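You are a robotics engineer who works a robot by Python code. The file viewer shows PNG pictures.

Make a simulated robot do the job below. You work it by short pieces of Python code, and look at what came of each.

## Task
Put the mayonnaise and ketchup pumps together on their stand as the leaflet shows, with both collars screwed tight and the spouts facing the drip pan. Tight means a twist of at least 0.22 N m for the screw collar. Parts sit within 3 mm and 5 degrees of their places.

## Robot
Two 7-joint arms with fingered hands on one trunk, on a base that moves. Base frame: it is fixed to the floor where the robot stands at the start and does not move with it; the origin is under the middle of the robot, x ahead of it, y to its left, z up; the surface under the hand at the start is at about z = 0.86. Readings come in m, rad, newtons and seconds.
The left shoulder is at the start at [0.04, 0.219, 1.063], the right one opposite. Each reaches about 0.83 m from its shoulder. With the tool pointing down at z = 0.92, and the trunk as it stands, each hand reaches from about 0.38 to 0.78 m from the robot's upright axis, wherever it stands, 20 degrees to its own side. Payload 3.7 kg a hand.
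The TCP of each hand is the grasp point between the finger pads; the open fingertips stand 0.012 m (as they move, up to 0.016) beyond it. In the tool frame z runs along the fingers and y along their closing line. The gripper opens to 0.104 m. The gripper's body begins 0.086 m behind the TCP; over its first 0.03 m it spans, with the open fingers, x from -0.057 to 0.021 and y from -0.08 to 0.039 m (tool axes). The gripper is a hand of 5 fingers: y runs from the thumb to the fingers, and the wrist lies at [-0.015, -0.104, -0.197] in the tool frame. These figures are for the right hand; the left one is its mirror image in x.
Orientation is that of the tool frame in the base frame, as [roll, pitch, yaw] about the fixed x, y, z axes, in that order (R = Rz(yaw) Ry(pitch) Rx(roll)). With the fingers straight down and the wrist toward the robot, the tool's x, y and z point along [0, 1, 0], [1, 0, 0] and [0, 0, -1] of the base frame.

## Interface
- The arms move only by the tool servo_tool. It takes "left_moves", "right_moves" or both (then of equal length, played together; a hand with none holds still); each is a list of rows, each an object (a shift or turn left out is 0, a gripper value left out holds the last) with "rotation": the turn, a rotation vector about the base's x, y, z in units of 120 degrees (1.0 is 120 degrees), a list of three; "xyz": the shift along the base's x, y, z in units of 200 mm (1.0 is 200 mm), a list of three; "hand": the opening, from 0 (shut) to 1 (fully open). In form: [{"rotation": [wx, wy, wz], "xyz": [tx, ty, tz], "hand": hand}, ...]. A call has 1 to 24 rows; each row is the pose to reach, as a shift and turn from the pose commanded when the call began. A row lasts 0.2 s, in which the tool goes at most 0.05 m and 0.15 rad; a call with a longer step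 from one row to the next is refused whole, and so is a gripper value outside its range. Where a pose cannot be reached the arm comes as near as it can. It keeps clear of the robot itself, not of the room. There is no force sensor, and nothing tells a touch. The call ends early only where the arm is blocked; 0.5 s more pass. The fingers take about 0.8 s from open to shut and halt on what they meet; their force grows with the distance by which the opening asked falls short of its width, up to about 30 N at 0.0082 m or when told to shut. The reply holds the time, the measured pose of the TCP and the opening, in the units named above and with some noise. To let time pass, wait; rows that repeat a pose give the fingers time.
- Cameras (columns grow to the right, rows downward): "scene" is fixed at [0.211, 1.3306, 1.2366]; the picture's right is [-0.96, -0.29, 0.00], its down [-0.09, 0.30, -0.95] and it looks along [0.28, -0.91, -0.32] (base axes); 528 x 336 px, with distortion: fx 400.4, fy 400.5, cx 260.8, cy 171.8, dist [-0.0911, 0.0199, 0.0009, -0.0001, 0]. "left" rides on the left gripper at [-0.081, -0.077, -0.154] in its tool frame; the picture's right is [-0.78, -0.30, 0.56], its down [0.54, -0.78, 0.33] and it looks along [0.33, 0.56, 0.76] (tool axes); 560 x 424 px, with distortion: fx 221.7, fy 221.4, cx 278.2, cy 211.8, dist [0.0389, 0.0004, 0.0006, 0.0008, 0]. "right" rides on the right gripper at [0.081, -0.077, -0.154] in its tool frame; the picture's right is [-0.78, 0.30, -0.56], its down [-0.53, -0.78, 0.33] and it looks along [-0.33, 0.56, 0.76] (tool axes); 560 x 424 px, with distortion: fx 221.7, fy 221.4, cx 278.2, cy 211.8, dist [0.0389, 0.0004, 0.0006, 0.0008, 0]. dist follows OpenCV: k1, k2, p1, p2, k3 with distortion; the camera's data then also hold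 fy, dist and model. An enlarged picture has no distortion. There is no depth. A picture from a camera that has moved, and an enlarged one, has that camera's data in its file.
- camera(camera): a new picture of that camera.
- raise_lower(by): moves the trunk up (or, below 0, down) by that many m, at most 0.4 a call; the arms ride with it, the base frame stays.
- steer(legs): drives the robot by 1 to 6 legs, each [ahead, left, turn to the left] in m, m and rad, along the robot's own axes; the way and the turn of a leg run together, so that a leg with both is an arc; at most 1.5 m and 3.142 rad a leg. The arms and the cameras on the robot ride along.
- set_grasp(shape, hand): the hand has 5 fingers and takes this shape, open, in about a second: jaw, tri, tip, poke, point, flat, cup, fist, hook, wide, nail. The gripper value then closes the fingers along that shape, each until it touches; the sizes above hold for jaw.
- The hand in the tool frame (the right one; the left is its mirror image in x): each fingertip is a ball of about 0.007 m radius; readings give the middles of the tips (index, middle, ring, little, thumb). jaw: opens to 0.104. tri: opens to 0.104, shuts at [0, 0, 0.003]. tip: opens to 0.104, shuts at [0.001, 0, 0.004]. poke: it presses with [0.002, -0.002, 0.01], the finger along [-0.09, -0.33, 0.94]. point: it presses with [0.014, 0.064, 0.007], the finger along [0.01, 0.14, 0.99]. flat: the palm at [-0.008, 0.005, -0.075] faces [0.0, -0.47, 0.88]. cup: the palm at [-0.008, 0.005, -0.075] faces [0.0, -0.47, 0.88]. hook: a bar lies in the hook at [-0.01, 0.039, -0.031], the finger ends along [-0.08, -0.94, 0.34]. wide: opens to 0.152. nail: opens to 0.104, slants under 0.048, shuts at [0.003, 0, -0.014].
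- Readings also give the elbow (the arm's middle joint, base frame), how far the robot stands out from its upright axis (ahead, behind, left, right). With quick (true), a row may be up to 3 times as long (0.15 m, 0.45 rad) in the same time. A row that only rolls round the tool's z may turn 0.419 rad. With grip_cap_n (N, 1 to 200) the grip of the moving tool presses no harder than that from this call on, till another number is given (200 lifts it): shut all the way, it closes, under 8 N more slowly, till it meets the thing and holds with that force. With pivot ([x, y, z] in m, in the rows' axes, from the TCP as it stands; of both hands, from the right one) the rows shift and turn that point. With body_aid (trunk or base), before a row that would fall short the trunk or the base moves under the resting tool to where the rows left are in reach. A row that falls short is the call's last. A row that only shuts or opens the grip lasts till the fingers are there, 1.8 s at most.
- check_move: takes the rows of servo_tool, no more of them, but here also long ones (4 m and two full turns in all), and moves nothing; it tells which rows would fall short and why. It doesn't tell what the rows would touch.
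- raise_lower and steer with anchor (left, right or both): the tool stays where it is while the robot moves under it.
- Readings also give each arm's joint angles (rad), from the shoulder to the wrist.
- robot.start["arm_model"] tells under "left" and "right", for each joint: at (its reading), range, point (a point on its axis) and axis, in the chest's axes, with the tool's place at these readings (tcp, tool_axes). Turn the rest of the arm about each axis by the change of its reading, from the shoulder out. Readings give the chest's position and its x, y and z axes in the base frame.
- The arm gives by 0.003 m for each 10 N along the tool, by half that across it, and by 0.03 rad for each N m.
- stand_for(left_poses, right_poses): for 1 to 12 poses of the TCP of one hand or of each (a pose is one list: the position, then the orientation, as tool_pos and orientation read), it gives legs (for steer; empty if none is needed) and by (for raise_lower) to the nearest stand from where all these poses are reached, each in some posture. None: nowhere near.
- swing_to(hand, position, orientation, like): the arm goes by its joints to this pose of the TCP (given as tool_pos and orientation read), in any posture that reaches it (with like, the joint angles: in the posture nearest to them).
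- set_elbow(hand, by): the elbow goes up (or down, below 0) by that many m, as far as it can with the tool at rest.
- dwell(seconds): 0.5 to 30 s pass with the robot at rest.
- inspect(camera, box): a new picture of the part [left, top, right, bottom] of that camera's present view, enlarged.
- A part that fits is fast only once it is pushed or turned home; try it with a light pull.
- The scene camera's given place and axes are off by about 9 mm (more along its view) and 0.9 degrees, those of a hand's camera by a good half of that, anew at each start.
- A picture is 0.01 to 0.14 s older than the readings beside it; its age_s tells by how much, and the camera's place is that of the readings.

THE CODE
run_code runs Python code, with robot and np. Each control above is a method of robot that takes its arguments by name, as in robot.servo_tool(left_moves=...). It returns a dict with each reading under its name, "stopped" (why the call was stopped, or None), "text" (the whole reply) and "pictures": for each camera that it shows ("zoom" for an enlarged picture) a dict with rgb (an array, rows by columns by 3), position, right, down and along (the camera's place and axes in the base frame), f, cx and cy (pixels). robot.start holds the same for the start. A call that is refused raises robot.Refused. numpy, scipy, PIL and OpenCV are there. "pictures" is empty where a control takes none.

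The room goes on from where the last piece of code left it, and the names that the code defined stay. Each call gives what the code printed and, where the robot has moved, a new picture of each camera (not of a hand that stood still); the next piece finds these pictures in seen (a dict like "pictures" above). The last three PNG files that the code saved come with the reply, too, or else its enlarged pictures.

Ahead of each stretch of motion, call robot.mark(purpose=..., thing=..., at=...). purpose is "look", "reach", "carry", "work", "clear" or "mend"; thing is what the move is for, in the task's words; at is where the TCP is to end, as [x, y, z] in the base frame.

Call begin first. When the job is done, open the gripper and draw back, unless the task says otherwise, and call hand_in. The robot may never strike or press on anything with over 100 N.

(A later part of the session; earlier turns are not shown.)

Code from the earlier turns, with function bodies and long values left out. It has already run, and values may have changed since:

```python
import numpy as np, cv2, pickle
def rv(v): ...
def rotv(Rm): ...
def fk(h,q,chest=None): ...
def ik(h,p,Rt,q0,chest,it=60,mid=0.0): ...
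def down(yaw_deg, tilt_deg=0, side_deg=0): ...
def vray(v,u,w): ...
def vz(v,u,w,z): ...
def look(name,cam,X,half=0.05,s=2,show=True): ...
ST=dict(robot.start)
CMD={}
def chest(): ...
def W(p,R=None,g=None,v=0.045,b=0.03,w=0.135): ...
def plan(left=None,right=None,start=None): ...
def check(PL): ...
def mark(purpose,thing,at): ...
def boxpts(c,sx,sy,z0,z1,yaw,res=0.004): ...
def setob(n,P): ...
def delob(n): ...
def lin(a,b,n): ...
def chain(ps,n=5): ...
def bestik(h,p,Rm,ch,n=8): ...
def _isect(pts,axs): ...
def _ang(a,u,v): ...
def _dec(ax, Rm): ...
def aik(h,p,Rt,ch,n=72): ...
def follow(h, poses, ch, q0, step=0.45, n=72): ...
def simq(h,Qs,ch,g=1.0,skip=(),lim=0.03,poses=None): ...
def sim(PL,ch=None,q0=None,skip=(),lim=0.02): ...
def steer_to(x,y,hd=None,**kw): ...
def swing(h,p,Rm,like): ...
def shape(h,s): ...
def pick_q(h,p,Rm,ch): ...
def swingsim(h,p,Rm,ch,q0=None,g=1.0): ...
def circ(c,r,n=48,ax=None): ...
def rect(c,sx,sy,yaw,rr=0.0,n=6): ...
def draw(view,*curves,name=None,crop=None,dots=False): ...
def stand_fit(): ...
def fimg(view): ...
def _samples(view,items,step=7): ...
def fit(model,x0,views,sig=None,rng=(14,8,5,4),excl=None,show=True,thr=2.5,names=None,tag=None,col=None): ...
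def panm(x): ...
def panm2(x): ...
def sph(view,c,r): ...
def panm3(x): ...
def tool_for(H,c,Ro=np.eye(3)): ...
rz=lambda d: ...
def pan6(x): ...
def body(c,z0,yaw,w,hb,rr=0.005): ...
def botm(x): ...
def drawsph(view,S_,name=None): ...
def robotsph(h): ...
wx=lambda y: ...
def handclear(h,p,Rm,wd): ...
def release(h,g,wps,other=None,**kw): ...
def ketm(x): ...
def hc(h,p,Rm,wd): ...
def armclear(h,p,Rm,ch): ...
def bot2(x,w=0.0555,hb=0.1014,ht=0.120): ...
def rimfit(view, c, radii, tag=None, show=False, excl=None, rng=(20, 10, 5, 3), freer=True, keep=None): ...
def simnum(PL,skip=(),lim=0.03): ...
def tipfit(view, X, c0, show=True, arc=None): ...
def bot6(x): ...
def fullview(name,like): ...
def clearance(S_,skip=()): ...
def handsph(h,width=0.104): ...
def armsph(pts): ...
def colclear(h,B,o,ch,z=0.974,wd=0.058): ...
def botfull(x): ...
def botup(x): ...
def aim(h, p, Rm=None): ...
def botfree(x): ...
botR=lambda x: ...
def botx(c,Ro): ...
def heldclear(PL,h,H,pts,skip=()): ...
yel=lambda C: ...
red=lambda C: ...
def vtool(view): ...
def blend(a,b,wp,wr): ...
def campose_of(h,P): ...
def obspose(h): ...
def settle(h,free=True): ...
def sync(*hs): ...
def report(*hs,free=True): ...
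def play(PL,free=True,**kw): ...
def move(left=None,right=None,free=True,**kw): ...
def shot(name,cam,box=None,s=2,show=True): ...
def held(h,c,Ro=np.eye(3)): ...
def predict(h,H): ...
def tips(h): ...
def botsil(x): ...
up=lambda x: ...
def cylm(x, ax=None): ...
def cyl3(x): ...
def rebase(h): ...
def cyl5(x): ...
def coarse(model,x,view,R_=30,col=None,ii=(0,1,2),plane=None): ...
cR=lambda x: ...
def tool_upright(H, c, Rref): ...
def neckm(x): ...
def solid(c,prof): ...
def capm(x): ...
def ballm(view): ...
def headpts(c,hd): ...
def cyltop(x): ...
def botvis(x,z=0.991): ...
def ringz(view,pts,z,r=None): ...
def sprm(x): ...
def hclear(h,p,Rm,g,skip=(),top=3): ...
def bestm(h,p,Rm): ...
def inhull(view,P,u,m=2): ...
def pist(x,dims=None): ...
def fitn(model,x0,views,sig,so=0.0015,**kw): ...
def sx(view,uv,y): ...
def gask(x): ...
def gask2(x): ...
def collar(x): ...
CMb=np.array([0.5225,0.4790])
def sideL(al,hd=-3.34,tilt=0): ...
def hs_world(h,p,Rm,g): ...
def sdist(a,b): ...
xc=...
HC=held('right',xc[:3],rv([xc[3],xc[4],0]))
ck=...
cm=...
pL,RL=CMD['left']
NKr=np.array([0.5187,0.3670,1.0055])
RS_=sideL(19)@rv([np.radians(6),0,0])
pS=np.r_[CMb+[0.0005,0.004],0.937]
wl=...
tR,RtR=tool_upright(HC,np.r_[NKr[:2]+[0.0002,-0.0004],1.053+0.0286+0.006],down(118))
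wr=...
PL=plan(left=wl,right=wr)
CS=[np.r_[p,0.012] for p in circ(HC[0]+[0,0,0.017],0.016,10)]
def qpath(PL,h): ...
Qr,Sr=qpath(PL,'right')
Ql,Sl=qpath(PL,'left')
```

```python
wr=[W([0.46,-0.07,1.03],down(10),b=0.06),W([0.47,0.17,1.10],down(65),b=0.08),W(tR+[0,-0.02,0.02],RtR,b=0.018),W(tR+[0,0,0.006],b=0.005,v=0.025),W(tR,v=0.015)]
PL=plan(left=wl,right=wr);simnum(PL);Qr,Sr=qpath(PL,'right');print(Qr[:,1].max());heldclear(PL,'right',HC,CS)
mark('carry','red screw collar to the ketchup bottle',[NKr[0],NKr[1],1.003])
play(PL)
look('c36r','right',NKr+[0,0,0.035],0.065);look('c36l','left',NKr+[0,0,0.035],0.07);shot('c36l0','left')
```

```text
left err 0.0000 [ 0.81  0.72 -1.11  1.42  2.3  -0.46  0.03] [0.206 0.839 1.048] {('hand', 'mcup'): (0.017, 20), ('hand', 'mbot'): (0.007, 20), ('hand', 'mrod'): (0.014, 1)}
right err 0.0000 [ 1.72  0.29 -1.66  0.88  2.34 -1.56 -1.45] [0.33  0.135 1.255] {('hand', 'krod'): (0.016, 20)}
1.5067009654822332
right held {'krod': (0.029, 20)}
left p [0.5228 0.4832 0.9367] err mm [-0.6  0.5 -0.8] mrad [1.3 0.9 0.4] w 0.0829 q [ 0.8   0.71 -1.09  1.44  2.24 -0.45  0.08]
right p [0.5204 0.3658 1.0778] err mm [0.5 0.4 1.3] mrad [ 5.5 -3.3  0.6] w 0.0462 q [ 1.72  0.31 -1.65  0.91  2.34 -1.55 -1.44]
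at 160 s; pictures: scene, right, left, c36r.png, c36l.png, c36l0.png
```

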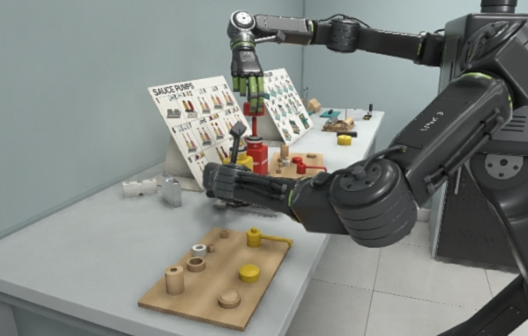

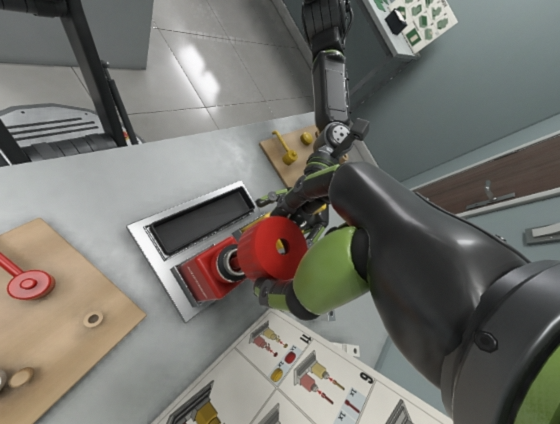

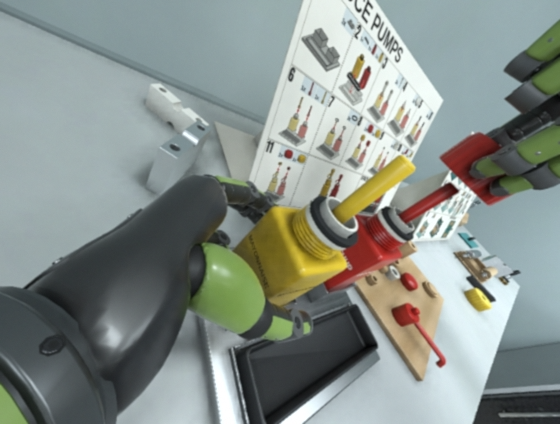

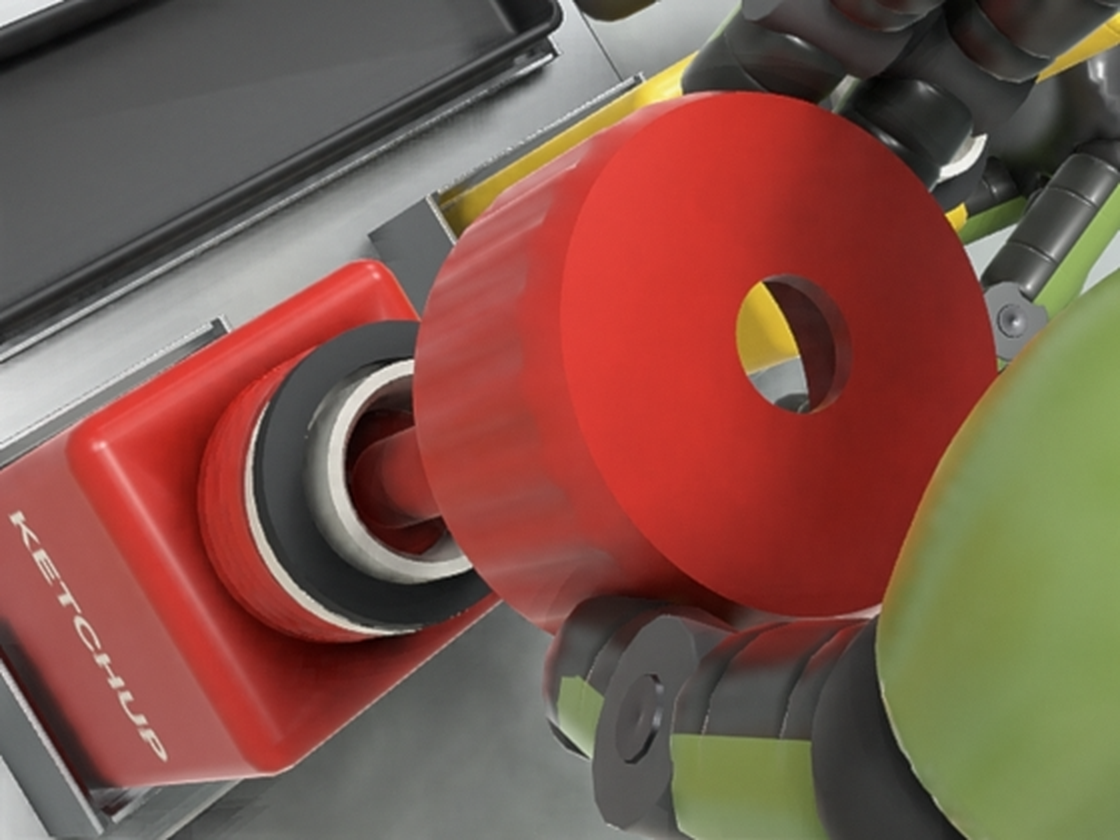

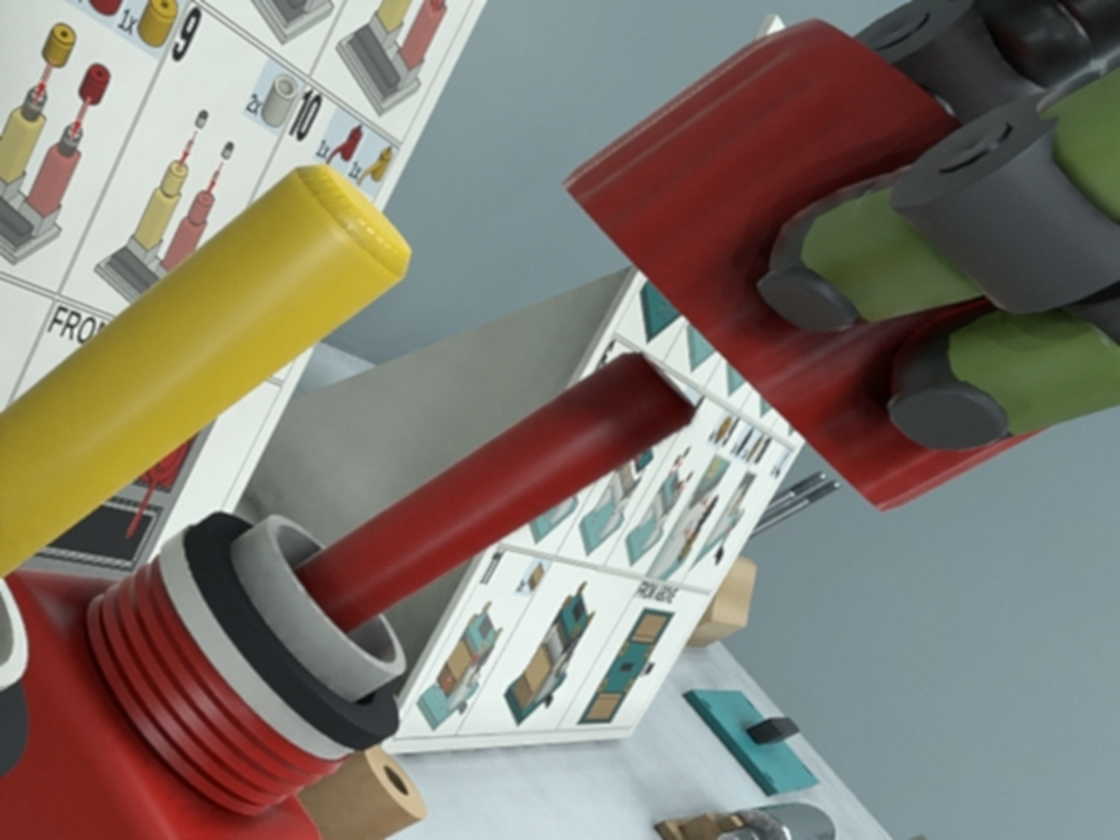

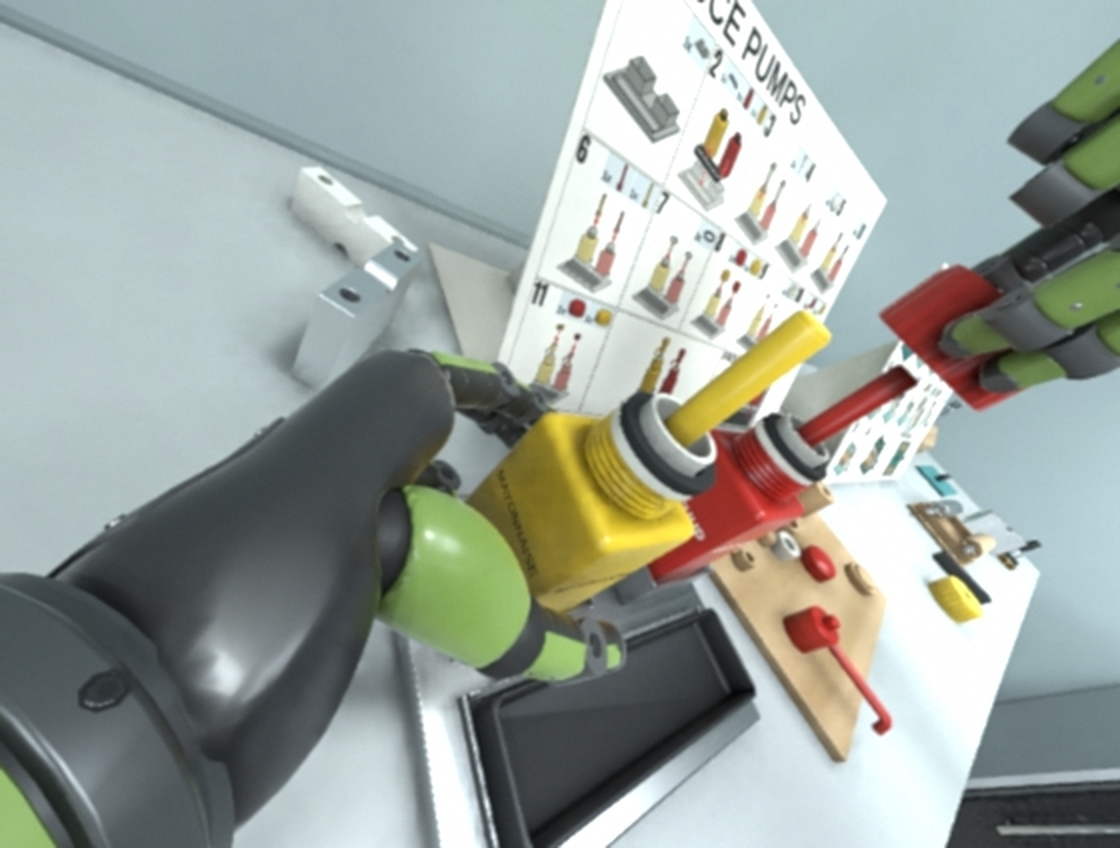

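```python
def bis(view,*uvs):
    o=vray(view,*uvs[0])[0];d=sum(vray(view,*uv)[1] for uv in uvs);return o,d/np.linalg.norm(d)
def onplane(ray,C):
    o,d=ray;n=np.r_[(np.array(C)-o)[:2],0];n/=np.linalg.norm(n);P=o+d*((np.array(C)-o)@n)/(d@n);t=np.array([-n[1],n[0],0]);return P,(P-C)@t,t
C=NKr
for nm,uvs in (('collar bot',[(566,186),(884,510)]),('rod top',[(626,353),(692,420)]),('rod low',[(297,572),(348,630)]),('body top',[(262,517),(404,660)])):
    P,l,t=onplane(bis('c36l',*uvs),C);print(nm,P,round(l*1000,2),t)
pb,Rb=predict('right',HC);ax=Rb[:,2];print(pb,ax)
xc=fit(collar,np.r_[pb,-ax[1],ax[0]],['c36r'],sig=[.002,.002,.001,.02,.02],rng=(8,5,4),tag='collar',thr=1.5,show=False)
ck,_=ringz('c36r',[(412,359),(370,372),(340,410),(329,465),(342,515),(375,555),(420,566),(465,557)],1.0055)
cg,_=ringz('c36r',[(415,321),(350,332),(295,375),(266,450),(275,520),(320,585),(390,614),(450,610)],0.999)
look('c36s','scene',NKr+[0,0,0.04],0.05)
```

```text
collar bot [0.5175 0.3668 1.0599] -1.17 [0.9839 0.1785 0.    ]
rod top [0.5169 0.3667 1.0519] -1.88 [0.9839 0.1785 0.    ]
rod low [0.5168 0.3667 1.0029] -1.94 [0.9839 0.1785 0.    ]
body top [0.5177 0.3668 1.0051] -1.0 [0.9839 0.1785 0.    ]
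[0.5191 0.3667 1.0881] [-0.0025 -0.0043  1.    ]
collar [ 0.5188  0.3664  1.0883  0.0034 -0.0032] sd [0.     0.0001 0.0001 0.0015 0.0021] n [452] inl 0.87
ring [0.5168 0.3667] r 0.0135 res mm [-0.04  0.23 -0.11 -0.2  -0.04  0.37 -0.11 -0.09]
ring [0.5166 0.3673] r 0.0196 res mm [ 0.09 -0.16 -0.02  0.09  0.06  0.02 -0.24  0.15]
at 160 s; pictures: c36s.png
```

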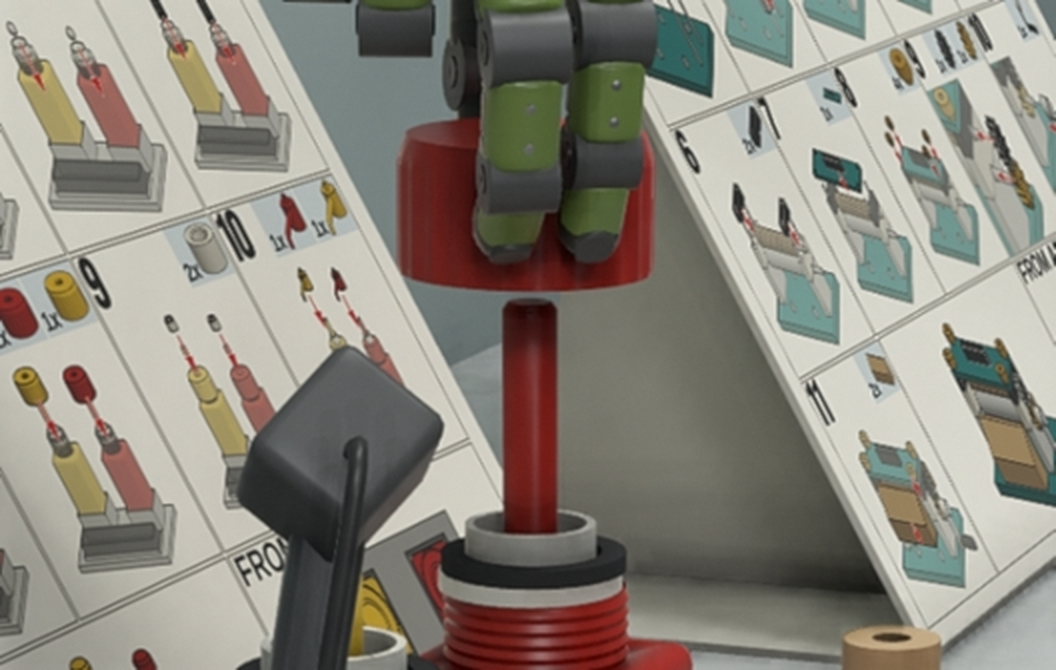

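```python
OCC={}
def bodym(x):
    c=np.array(x[:3]);occ=lambda v,P,u,n:not any(inhull(v,Q,u,m=6) for Q in OCC.get(v,[]))
    rod=np.vstack([circ(c+[0,0,-0.01],0.0066),circ(c+[0,0,0.048],0.0066)])
    top=np.vstack([circ(c,0.0141),circ(c+[0,0,-0.0067],0.0141)])
    k1=lambda v,P,u,n:occ(v,P,u,n) and not inhull(v,rod,u)
    k2=lambda v,P,u,n:k1(v,P,u,n) and not inhull(v,top,u)
    return [('hull',top,dict(keep=k1)),('curve',circ(c,0.0121),dict(keep=k1)),('hull',np.vstack([circ(c+[0,0,-0.0067],0.0203),circ(c+[0,0,-0.0105],0.0203)]),dict(keep=k2))]
OCC['c36r']=[collar(xc)[0][1]]
xb=fit(bodym,[0.517,0.3672,1.0055],['c36r'],sig=[.002,.002,.0004],rng=(8,5,4),tag='body')
print(xc[:3]-xb)
```

```text
body [0.5172 0.3674 1.0055] sd [0.0001 0.0001 0.0004] n [169] inl 0.59
[ 0.0016 -0.001   0.0828]
at 160 s; pictures: body.png
```

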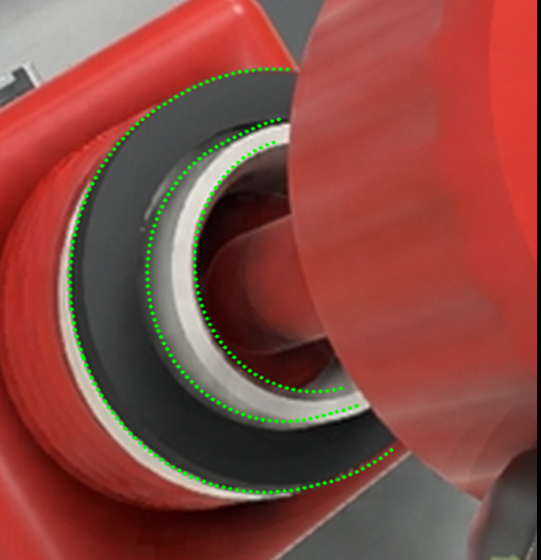

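```python
pR,RR=CMD['right']
p1=pR+[-0.001,0.0003,0]
PL=plan(right=[W(p1+[0,0,-0.012],v=0.012,b=0.004),W(p1+[0,0,-0.028],v=0.01,b=0.002),W(p1+[0,0,-0.038],v=0.004,b=0.002),W(p1+[0,0,-0.056],v=0.008)])
play(PL,free=False)
look('c37r','right',NKr+[0,0,0.015],0.06);look('c37l','left',NKr+[0,0,0.012],0.06);look('c37s','scene',NKr+[0,0,0.01],0.04)
```

```text
right p [0.5195 0.366  1.0224] err mm [ 0.3 -0.   1. ] mrad [ 5.4 -3.9  0.4] w 0.0462 q [ 1.64  0.33 -1.7   0.95  2.33 -1.46 -1.49]
at 162 s; pictures: scene, right, c37r.png, c37l.png, c37s.png
```

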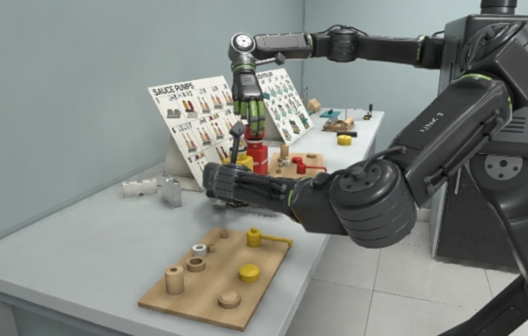

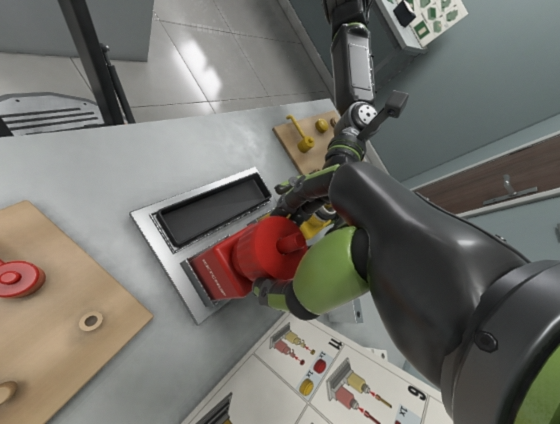

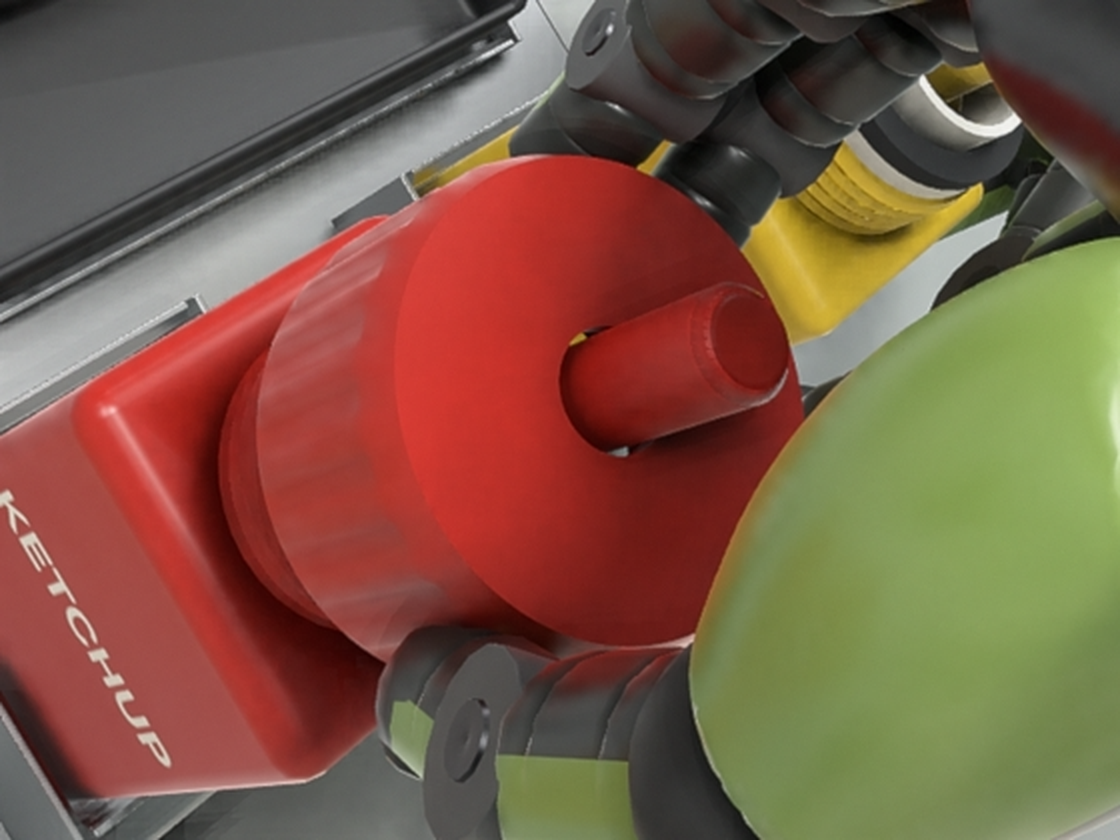

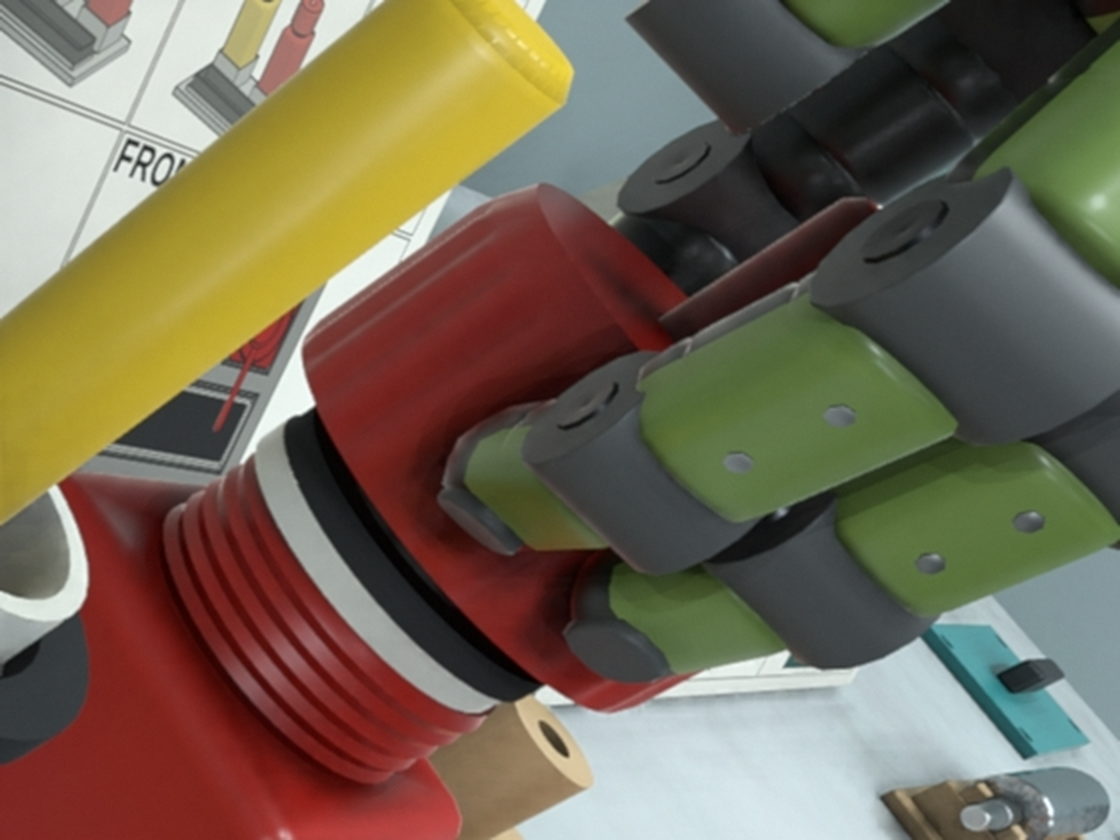

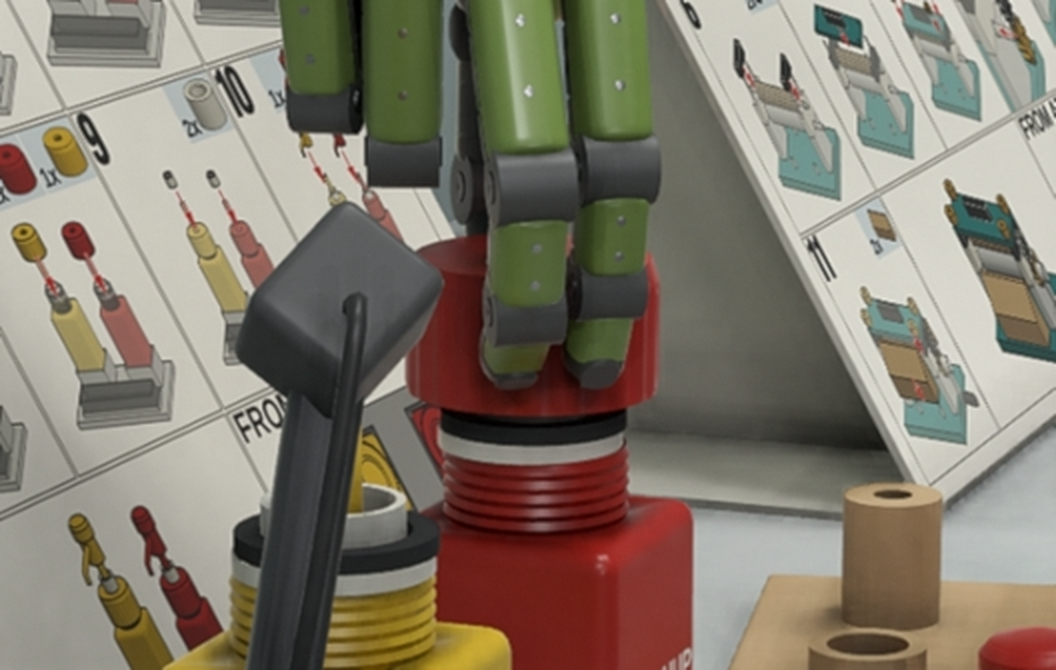

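```python
for nm,uvs in (('collar bot',[(303,345),(612,712)]),('neck low',[(168,512),(388,780)]),('flange',[(256,452),(492,712)])):
    P,l,t=onplane(bis('c37l',*uvs),NKr);print(nm,P,round(l*1000,2))
pb,Rb=predict('right',HC);ax=Rb[:,2];print(pb,ax)
xc=fit(collar,np.r_[pb,-ax[1],ax[0]],['c37r'],sig=[.002,.002,.001,.02,.02],rng=(8,5,4),tag='collar',thr=1.5,show=False)
cn,_=ringz('c37r',[(268,350),(238,390),(220,450),(226,510),(255,565),(295,605),(335,628)],0.9765,r=0.0198)
look('c37l2','left',np.r_[CMb,0.96],0.075)
xm=None
o=obspose('left');print(o[0])
```

```text
collar bot [0.5163 0.3666 1.0013] -2.47
neck low [0.5154 0.3664 0.9757] -3.32
flange [0.5158 0.3665 0.9899] -2.96
[0.5182 0.3669 1.0327] [-0.0042 -0.0058  1.    ]
collar [ 0.5178  0.3664  1.033   0.0032 -0.0043] sd [0.     0.0001 0.0001 0.0018 0.0025] n [411] inl 0.83
ring [0.5169 0.3679] r 0.0198 res mm [ 0.07  0.    0.13  0.06 -0.3  -0.18  0.4 ]
[0.5224 0.4835 0.9364]
at 162 s; pictures: c37l2.png
```

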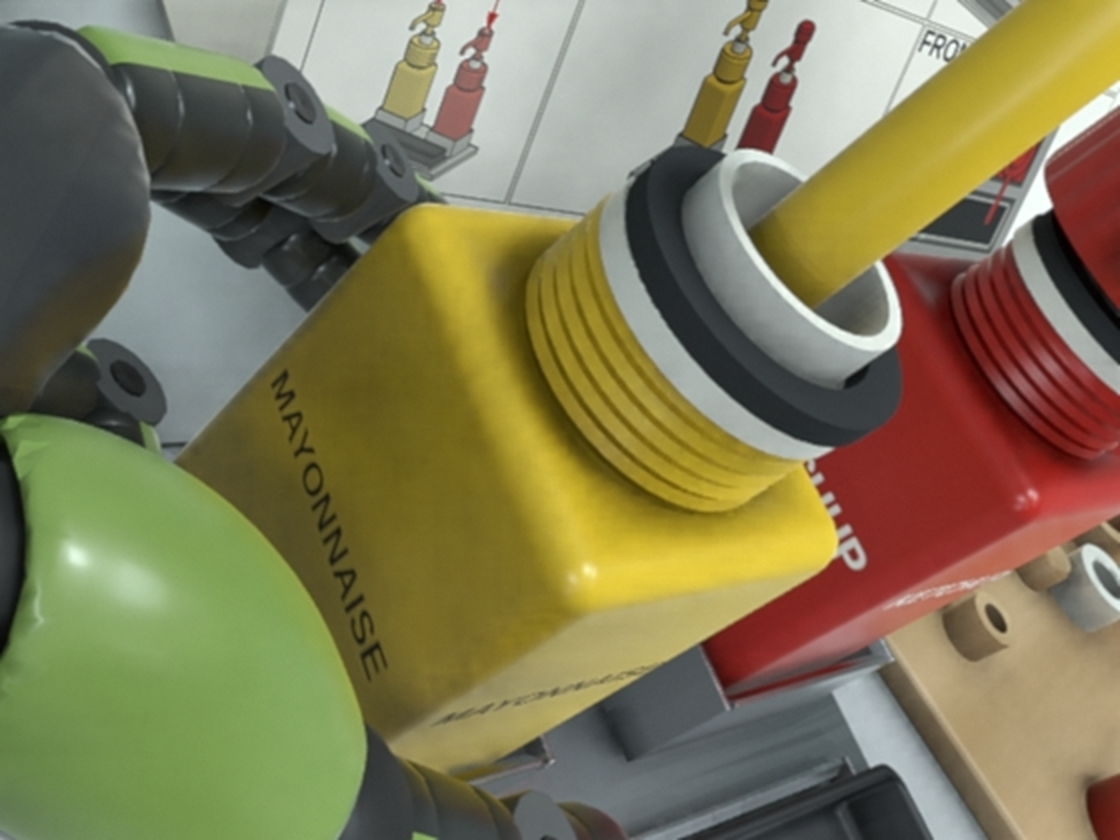

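```python
OCC['c37l2']=[]
x0=coarse(bodym,[0.5215,0.4798,1.0055],'c37l2')
xb=fit(bodym,x0,['c37l2'],sig=[.002,.002,.002],rng=(10,6,4),tag='body')
hb=held('left',np.r_[xb[:2],0.937+xb[2]-1.0055])[0];print(hb);tips('left')
```

```text
body [0.5203 0.4782 1.0054] sd [0.0001 0.0003 0.0002] n [184] inl 0.55
[-0.0019 -0.0017  0.005 ]
left tips tool [[-0.0084, 0.0488, 0.0042], [0.0068, 0.0482, 0.0039], [-0.0001, -0.0494, 0.0028]]
at 162 s; pictures: body.png
```

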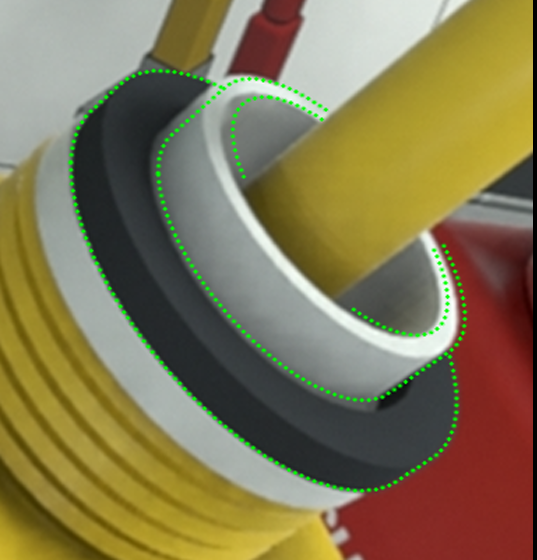

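```python
pR,RR=CMD['right'];pL,RL=CMD['left']
p1=pR+[-0.0006,0.0007,0];p2=pL+RL@np.array([0,-0.001,0])
mark('work','red screw collar onto the ketchup bottle, left hand steadies the mayonnaise bottle',p1+[0,0,-0.016])
rr=[(p1+[0,0,z],RR,0.3) for z in (-0.001,-0.004,-0.007,-0.010,-0.013,-0.015)]
ll=[(p2,RL,g) for g in (0.7,0.62,0.56,0.5,0.42,0.3)]
play({'left':ll,'right':rr},grip_cap_n=14,free=False)
look('c38r','right',NKr+[0,0,0.0],0.06);look('c38l','left',NKr+[0,0,-0.005],0.06);look('c38s','scene',NKr+[0,0,0.0],0.04);tips('left');tips('right')
```

```text
left p [0.522  0.4826 0.9371] err mm [ 0.  -0.6  0.1] mrad [1.8 0.3 0. ] w 0.0506 q [ 0.8   0.72 -1.1   1.45  2.24 -0.45  0.09]
right p [0.5186 0.3669 1.0077] err mm [-0.   0.2  1.3] mrad [ 5.5 -3.6 -0.3] w 0.0461 q [ 1.62  0.33 -1.69  0.95  2.31 -1.44 -1.5 ]
left tips tool [[-0.0086, 0.0339, 0.0041], [0.0091, 0.0333, 0.0042], [-0.0007, -0.033, 0.0037]]
right tips tool [[0.0082, 0.0313, 0.0049], [-0.008, 0.0301, 0.0042], [0.0015, -0.0311, 0.0026]]
at 163 s; pictures: scene, right, left, c38r.png, c38l.png, c38s.png
```

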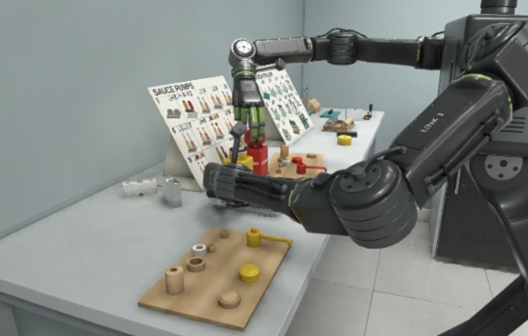

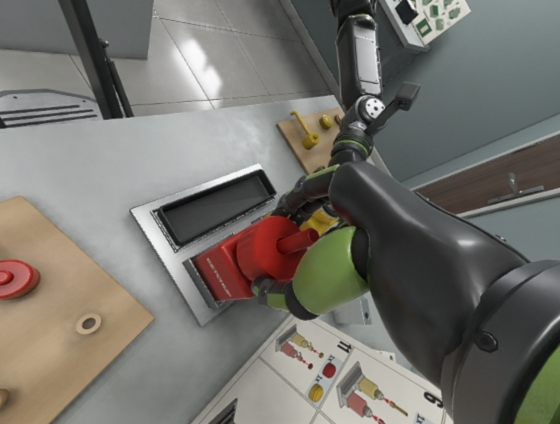

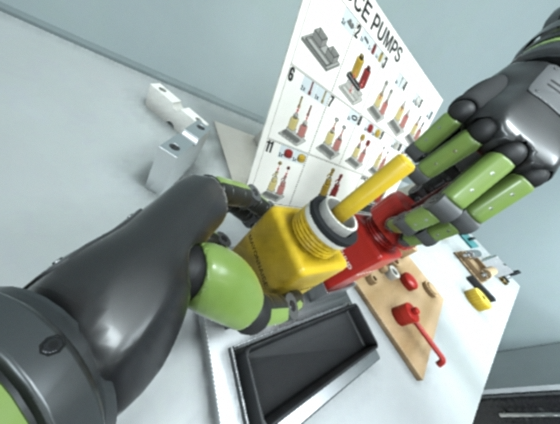

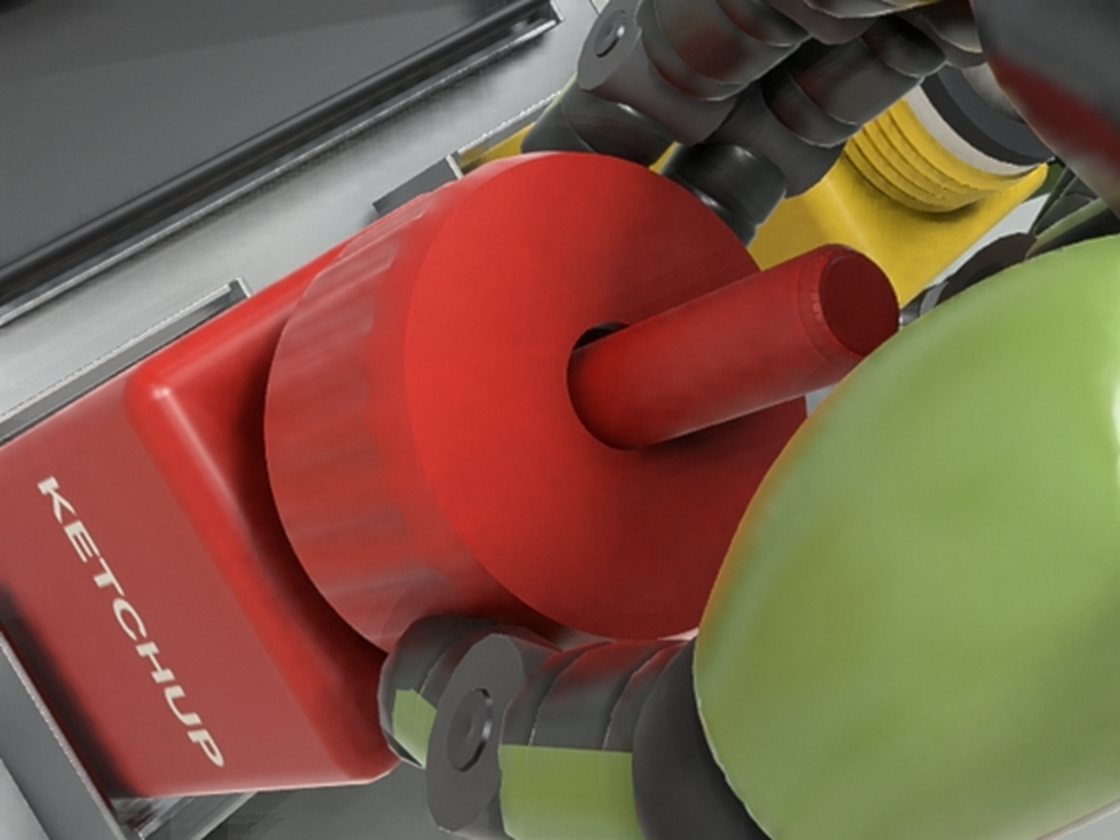

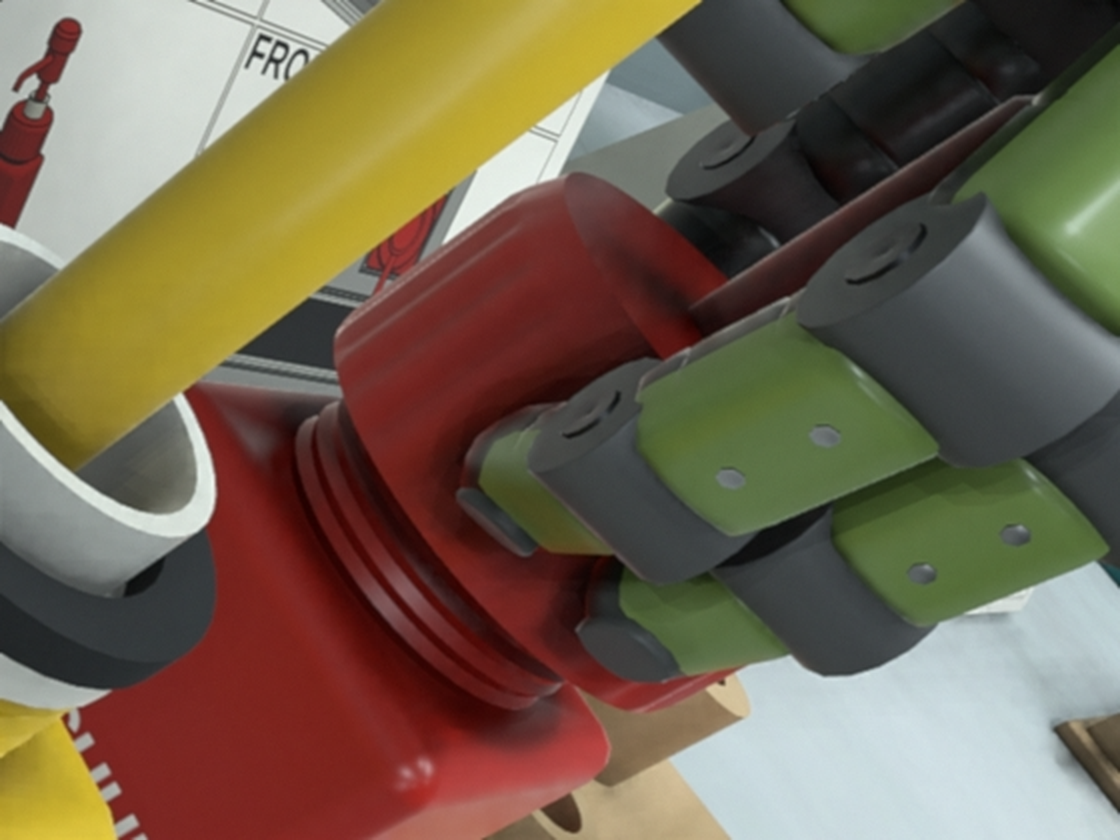

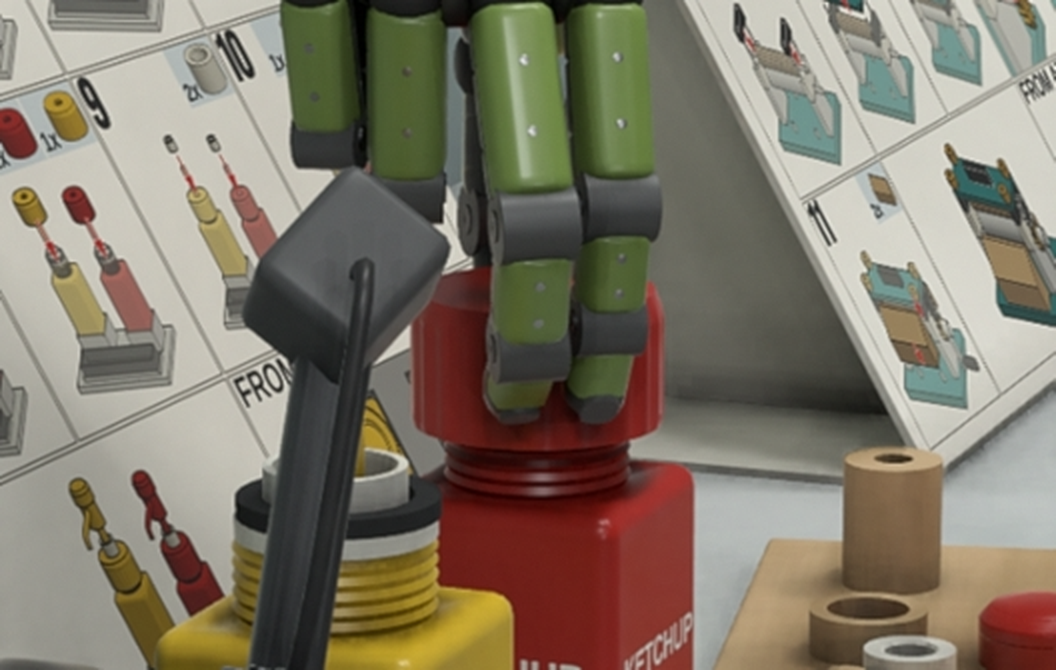

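```python
def colz(name):
    # height of the collar's lower edge from the fixed scene camera
    pass
pR,RR=CMD['right']
play({'right':[(pR+[0,0,-0.002],RR,0.3),(pR+[0,0,-0.004],RR,0.3)]},free=False)
look('c39r','right',NKr+[0,0,0.0],0.06,show=False);look('c39l','left',NKr+[0,0,-0.005],0.06);look('c39s','scene',NKr+[0,0,0.0],0.04)
pb,Rb=predict('right',HC);ax=Rb[:,2];print(pb,ax)
xc=fit(collar,np.r_[pb,-ax[1],ax[0]],['c39r'],sig=[.002,.002,.001,.02,.02],rng=(8,5,4),tag='collar',thr=1.5,show=False);print(held('right',xc[:3])[0],HC[0])
```

```text
right p [0.5181 0.3664 1.0064] err mm [-0.5 -0.3  4.1] mrad [ 7.7 -4.  -1.9] w 0.0462 q [ 1.61  0.33 -1.69  0.95  2.31 -1.44 -1.5 ]
[0.5168 0.3673 1.0168] [-0.0042 -0.0081  1.    ]
collar [ 0.5164  0.3667  1.0179 -0.0057  0.0055] sd [0.     0.0001 0.0001 0.0017 0.0025] n [377] inl 0.86
[ 0.0013  0.001  -0.0114] [ 0.0008  0.0014 -0.0104]
at 164 s; pictures: scene, c39l.png, c39s.png
```

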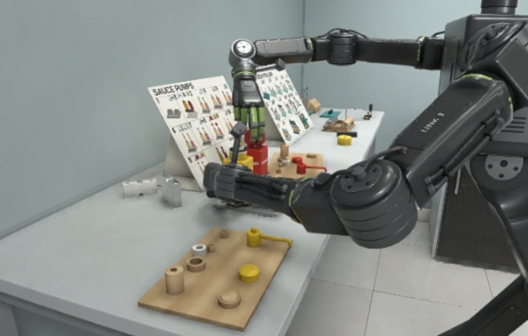

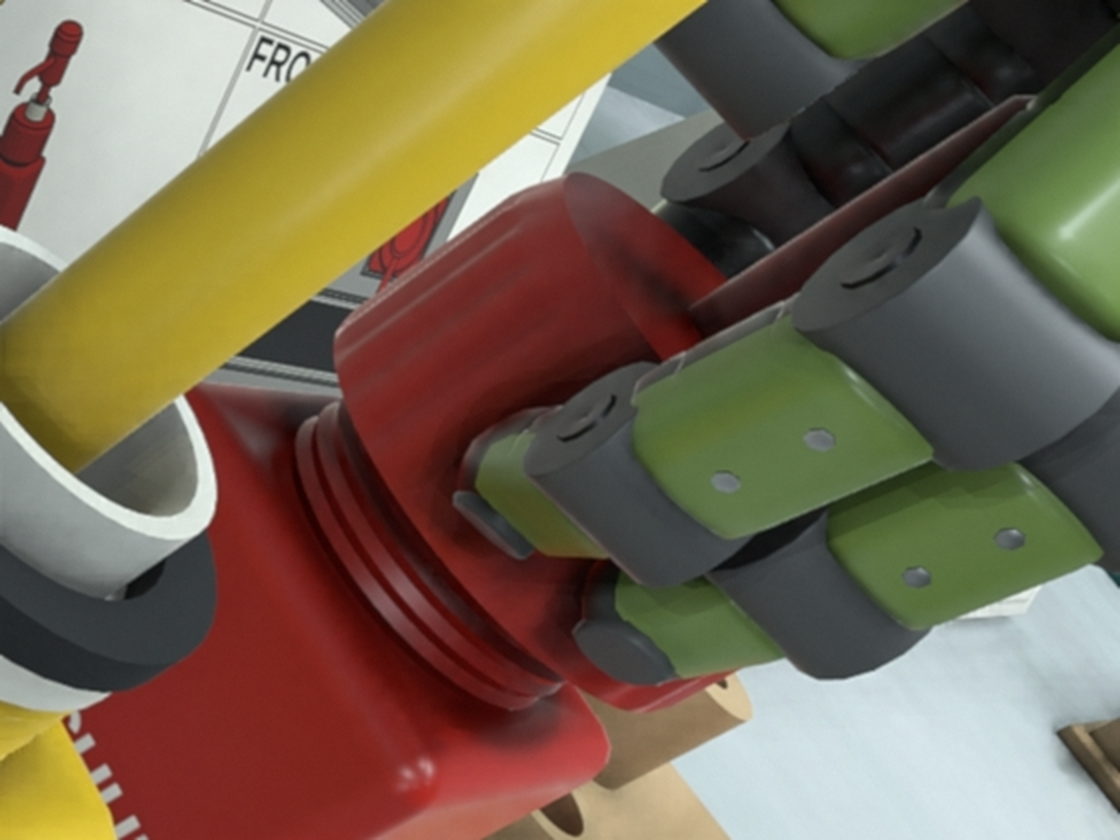

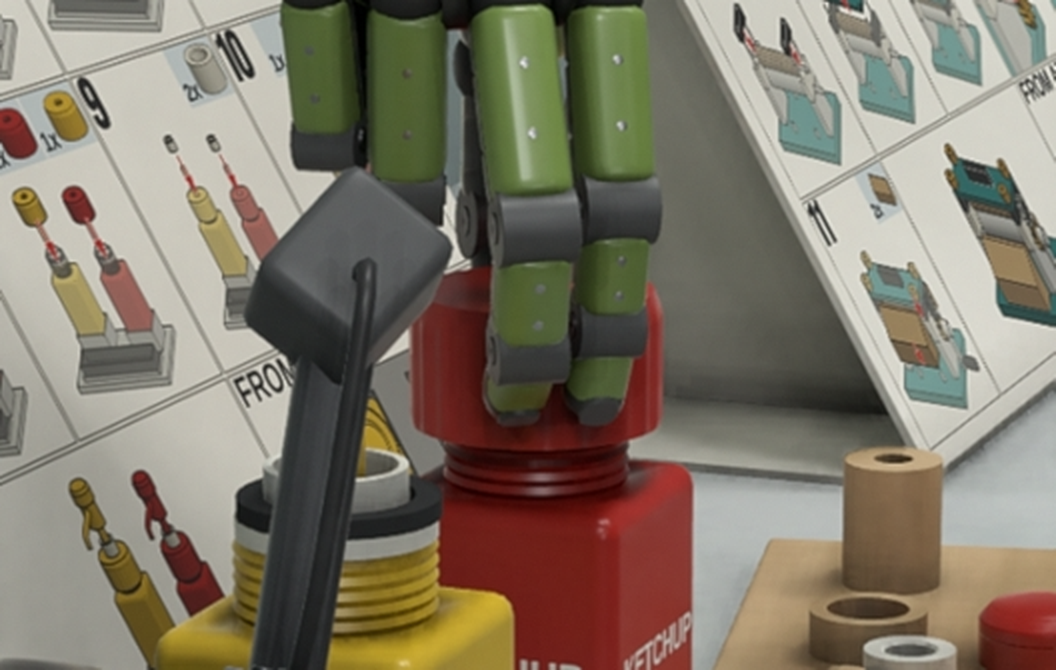

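```python
def heading(Rm): return np.degrees(np.arctan2(Rm[1,1],Rm[0,1]))
def ease(n,k=3):
    v=np.minimum(1,np.minimum(np.arange(1,n+1)/(k+0.0),(n-np.arange(n))/(k+0.0)));s=np.cumsum(v);return s/s[-1]
def stroke(h,A,p0,R0,deg,dz,g,w=0.14,g1=None):
    # turn about the upright axis through A
    n=int(np.ceil(abs(np.radians(deg))/w))+2
    while np.abs(np.diff(np.r_[0,ease(n)])).max()*abs(np.radians(deg))>w: n+=1
    out=[]
    for s in ease(n):
        Rz=rv([0,0,np.radians(deg)*s]);d=p0-np.r_[A[:2],p0[2]]
        out.append((np.r_[A[:2],p0[2]+dz*s]+Rz@d,Rz@R0,g))
    return out
pR,RR=CMD['right'];A=(pR+RR@np.array([0.0008,0.0013,0]));print(A,heading(RR),RR[:,2])
PL={'right':stroke('right',A,pR+[0,0,0.0008],RR,-168,-0.0012,0.3)}
Qr,Sr=qpath(PL,'right');print(np.round(Qr[::3],2));simnum(PL,skip=('kneck','kcyl','kgas','krod'));check(PL)
SLh=np.vstack([hs_world('left',*CMD['left'],0.5),armsph(fk('left',np.array(ST['left_joint angles']),chest())[2])])
print(np.round([sdist(a,SLh) for a in Sr],3))
```

```text
[0.5173 0.3675 1.0024] 118.00342002982798 [-0.0052 -0.0058 -1.    ]
[[ 1.61  0.34 -1.7   0.97  2.31 -1.4  -1.46]
 [ 1.65  0.48 -1.76  1.23  2.25 -1.09 -1.06]
 [ 1.78  0.56 -1.93  1.48  2.07 -0.76 -0.5 ]
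 [ 2.01  0.5  -2.24  1.67  1.75 -0.49  0.31]
 [ 2.16  0.34 -2.41  1.78  1.31 -0.52  1.26]
 [ 2.16  0.23 -2.38  1.78  1.27 -0.81  1.73]
 [ 2.14  0.1  -2.36  1.69  1.44 -1.06  2.02]
 [ 2.1  -0.   -2.34  1.53  1.63 -1.26  2.21]]
right err 0.0000 [ 2.09 -0.01 -2.34  1.51  1.66 -1.28  2.23] [0.306 0.226 1.357] {('hand', 'kbot'): (0.014, 22)}
23 rows: every row is in reach
[0.086 0.086 0.085 0.085 0.085 0.086 0.087 0.086 0.086 0.086 0.087 0.088 0.089 0.091 0.093 0.095 0.098 0.101 0.103 0.103 0.1   0.098 0.097]
at 164 s; pictures: scene
```

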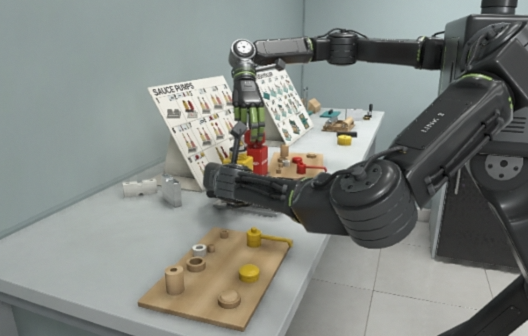

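```python
def vstroke(A,z0,z1,h0,h1,g,off=(0.0008,0.0013),w=0.14,Rs=None):
    deg=h1-h0;n=int(np.ceil(abs(np.radians(deg))/w))+1
    while np.abs(np.diff(np.r_[0,ease(n)])).max()*abs(np.radians(deg))>w: n+=1
    out=[]
    for s in ease(n):
        Rm=down(h0+deg*s)
        if Rs is not None: Rm=rv((1-min(1,3*s))*rotv(Rs@down(h0).T))@Rm
        out.append((np.r_[A[:2],z0+(z1-z0)*s]-Rm@np.array([off[0],off[1],0]),Rm,g))
    return out
AK=np.array([0.5175,0.3674])
mark('work','screw the red collar tight',[AK[0],AK[1],1.003])
PL={'right':vstroke(AK,1.003,1.002,118,-47,0.3,Rs=RR)}
play(PL,free=False)
look('c40r','right',NKr+[0,0,0.0],0.06);look('c40l','left',NKr+[0,0,-0.005],0.06);look('c40s','scene',NKr+[0,0,0.0],0.04);tips('right')
pb,Rb=predict('right',HC);ax=Rb[:,2];print(pb,ax)
xc=fit(collar,np.r_[pb,-ax[1],ax[0]],['c40r'],sig=[.002,.002,.001,.02,.02],rng=(12,8,5,4),tag='collar',thr=1.5,show=False);print(held('right',xc[:3])[0],HC[0])
```

```text
right p [0.5168 0.3674 1.0058] err mm [ 0.8 -0.4  3.8] mrad [-0.6 -5.4  6.2] w 0.046 q [ 1.91  0.16 -2.05  1.54  1.38 -1.53  2.18]
right tips tool [[0.0081, 0.0305, 0.0039], [-0.0083, 0.0299, 0.0033], [0.001, -0.0308, 0.0035]]
[0.5183 0.367  1.0161] [-0.0018  0.0081  1.    ]
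collar [ 0.5182  0.3675  1.0175  0.0056 -0.0024] sd [0.     0.0001 0.0001 0.0014 0.0021] n [371] inl 0.87
[ 0.0011  0.001  -0.0117] [ 0.0008  0.0014 -0.0104]
at 169 s; pictures: scene, right, c40r.png, c40l.png, c40s.png
```

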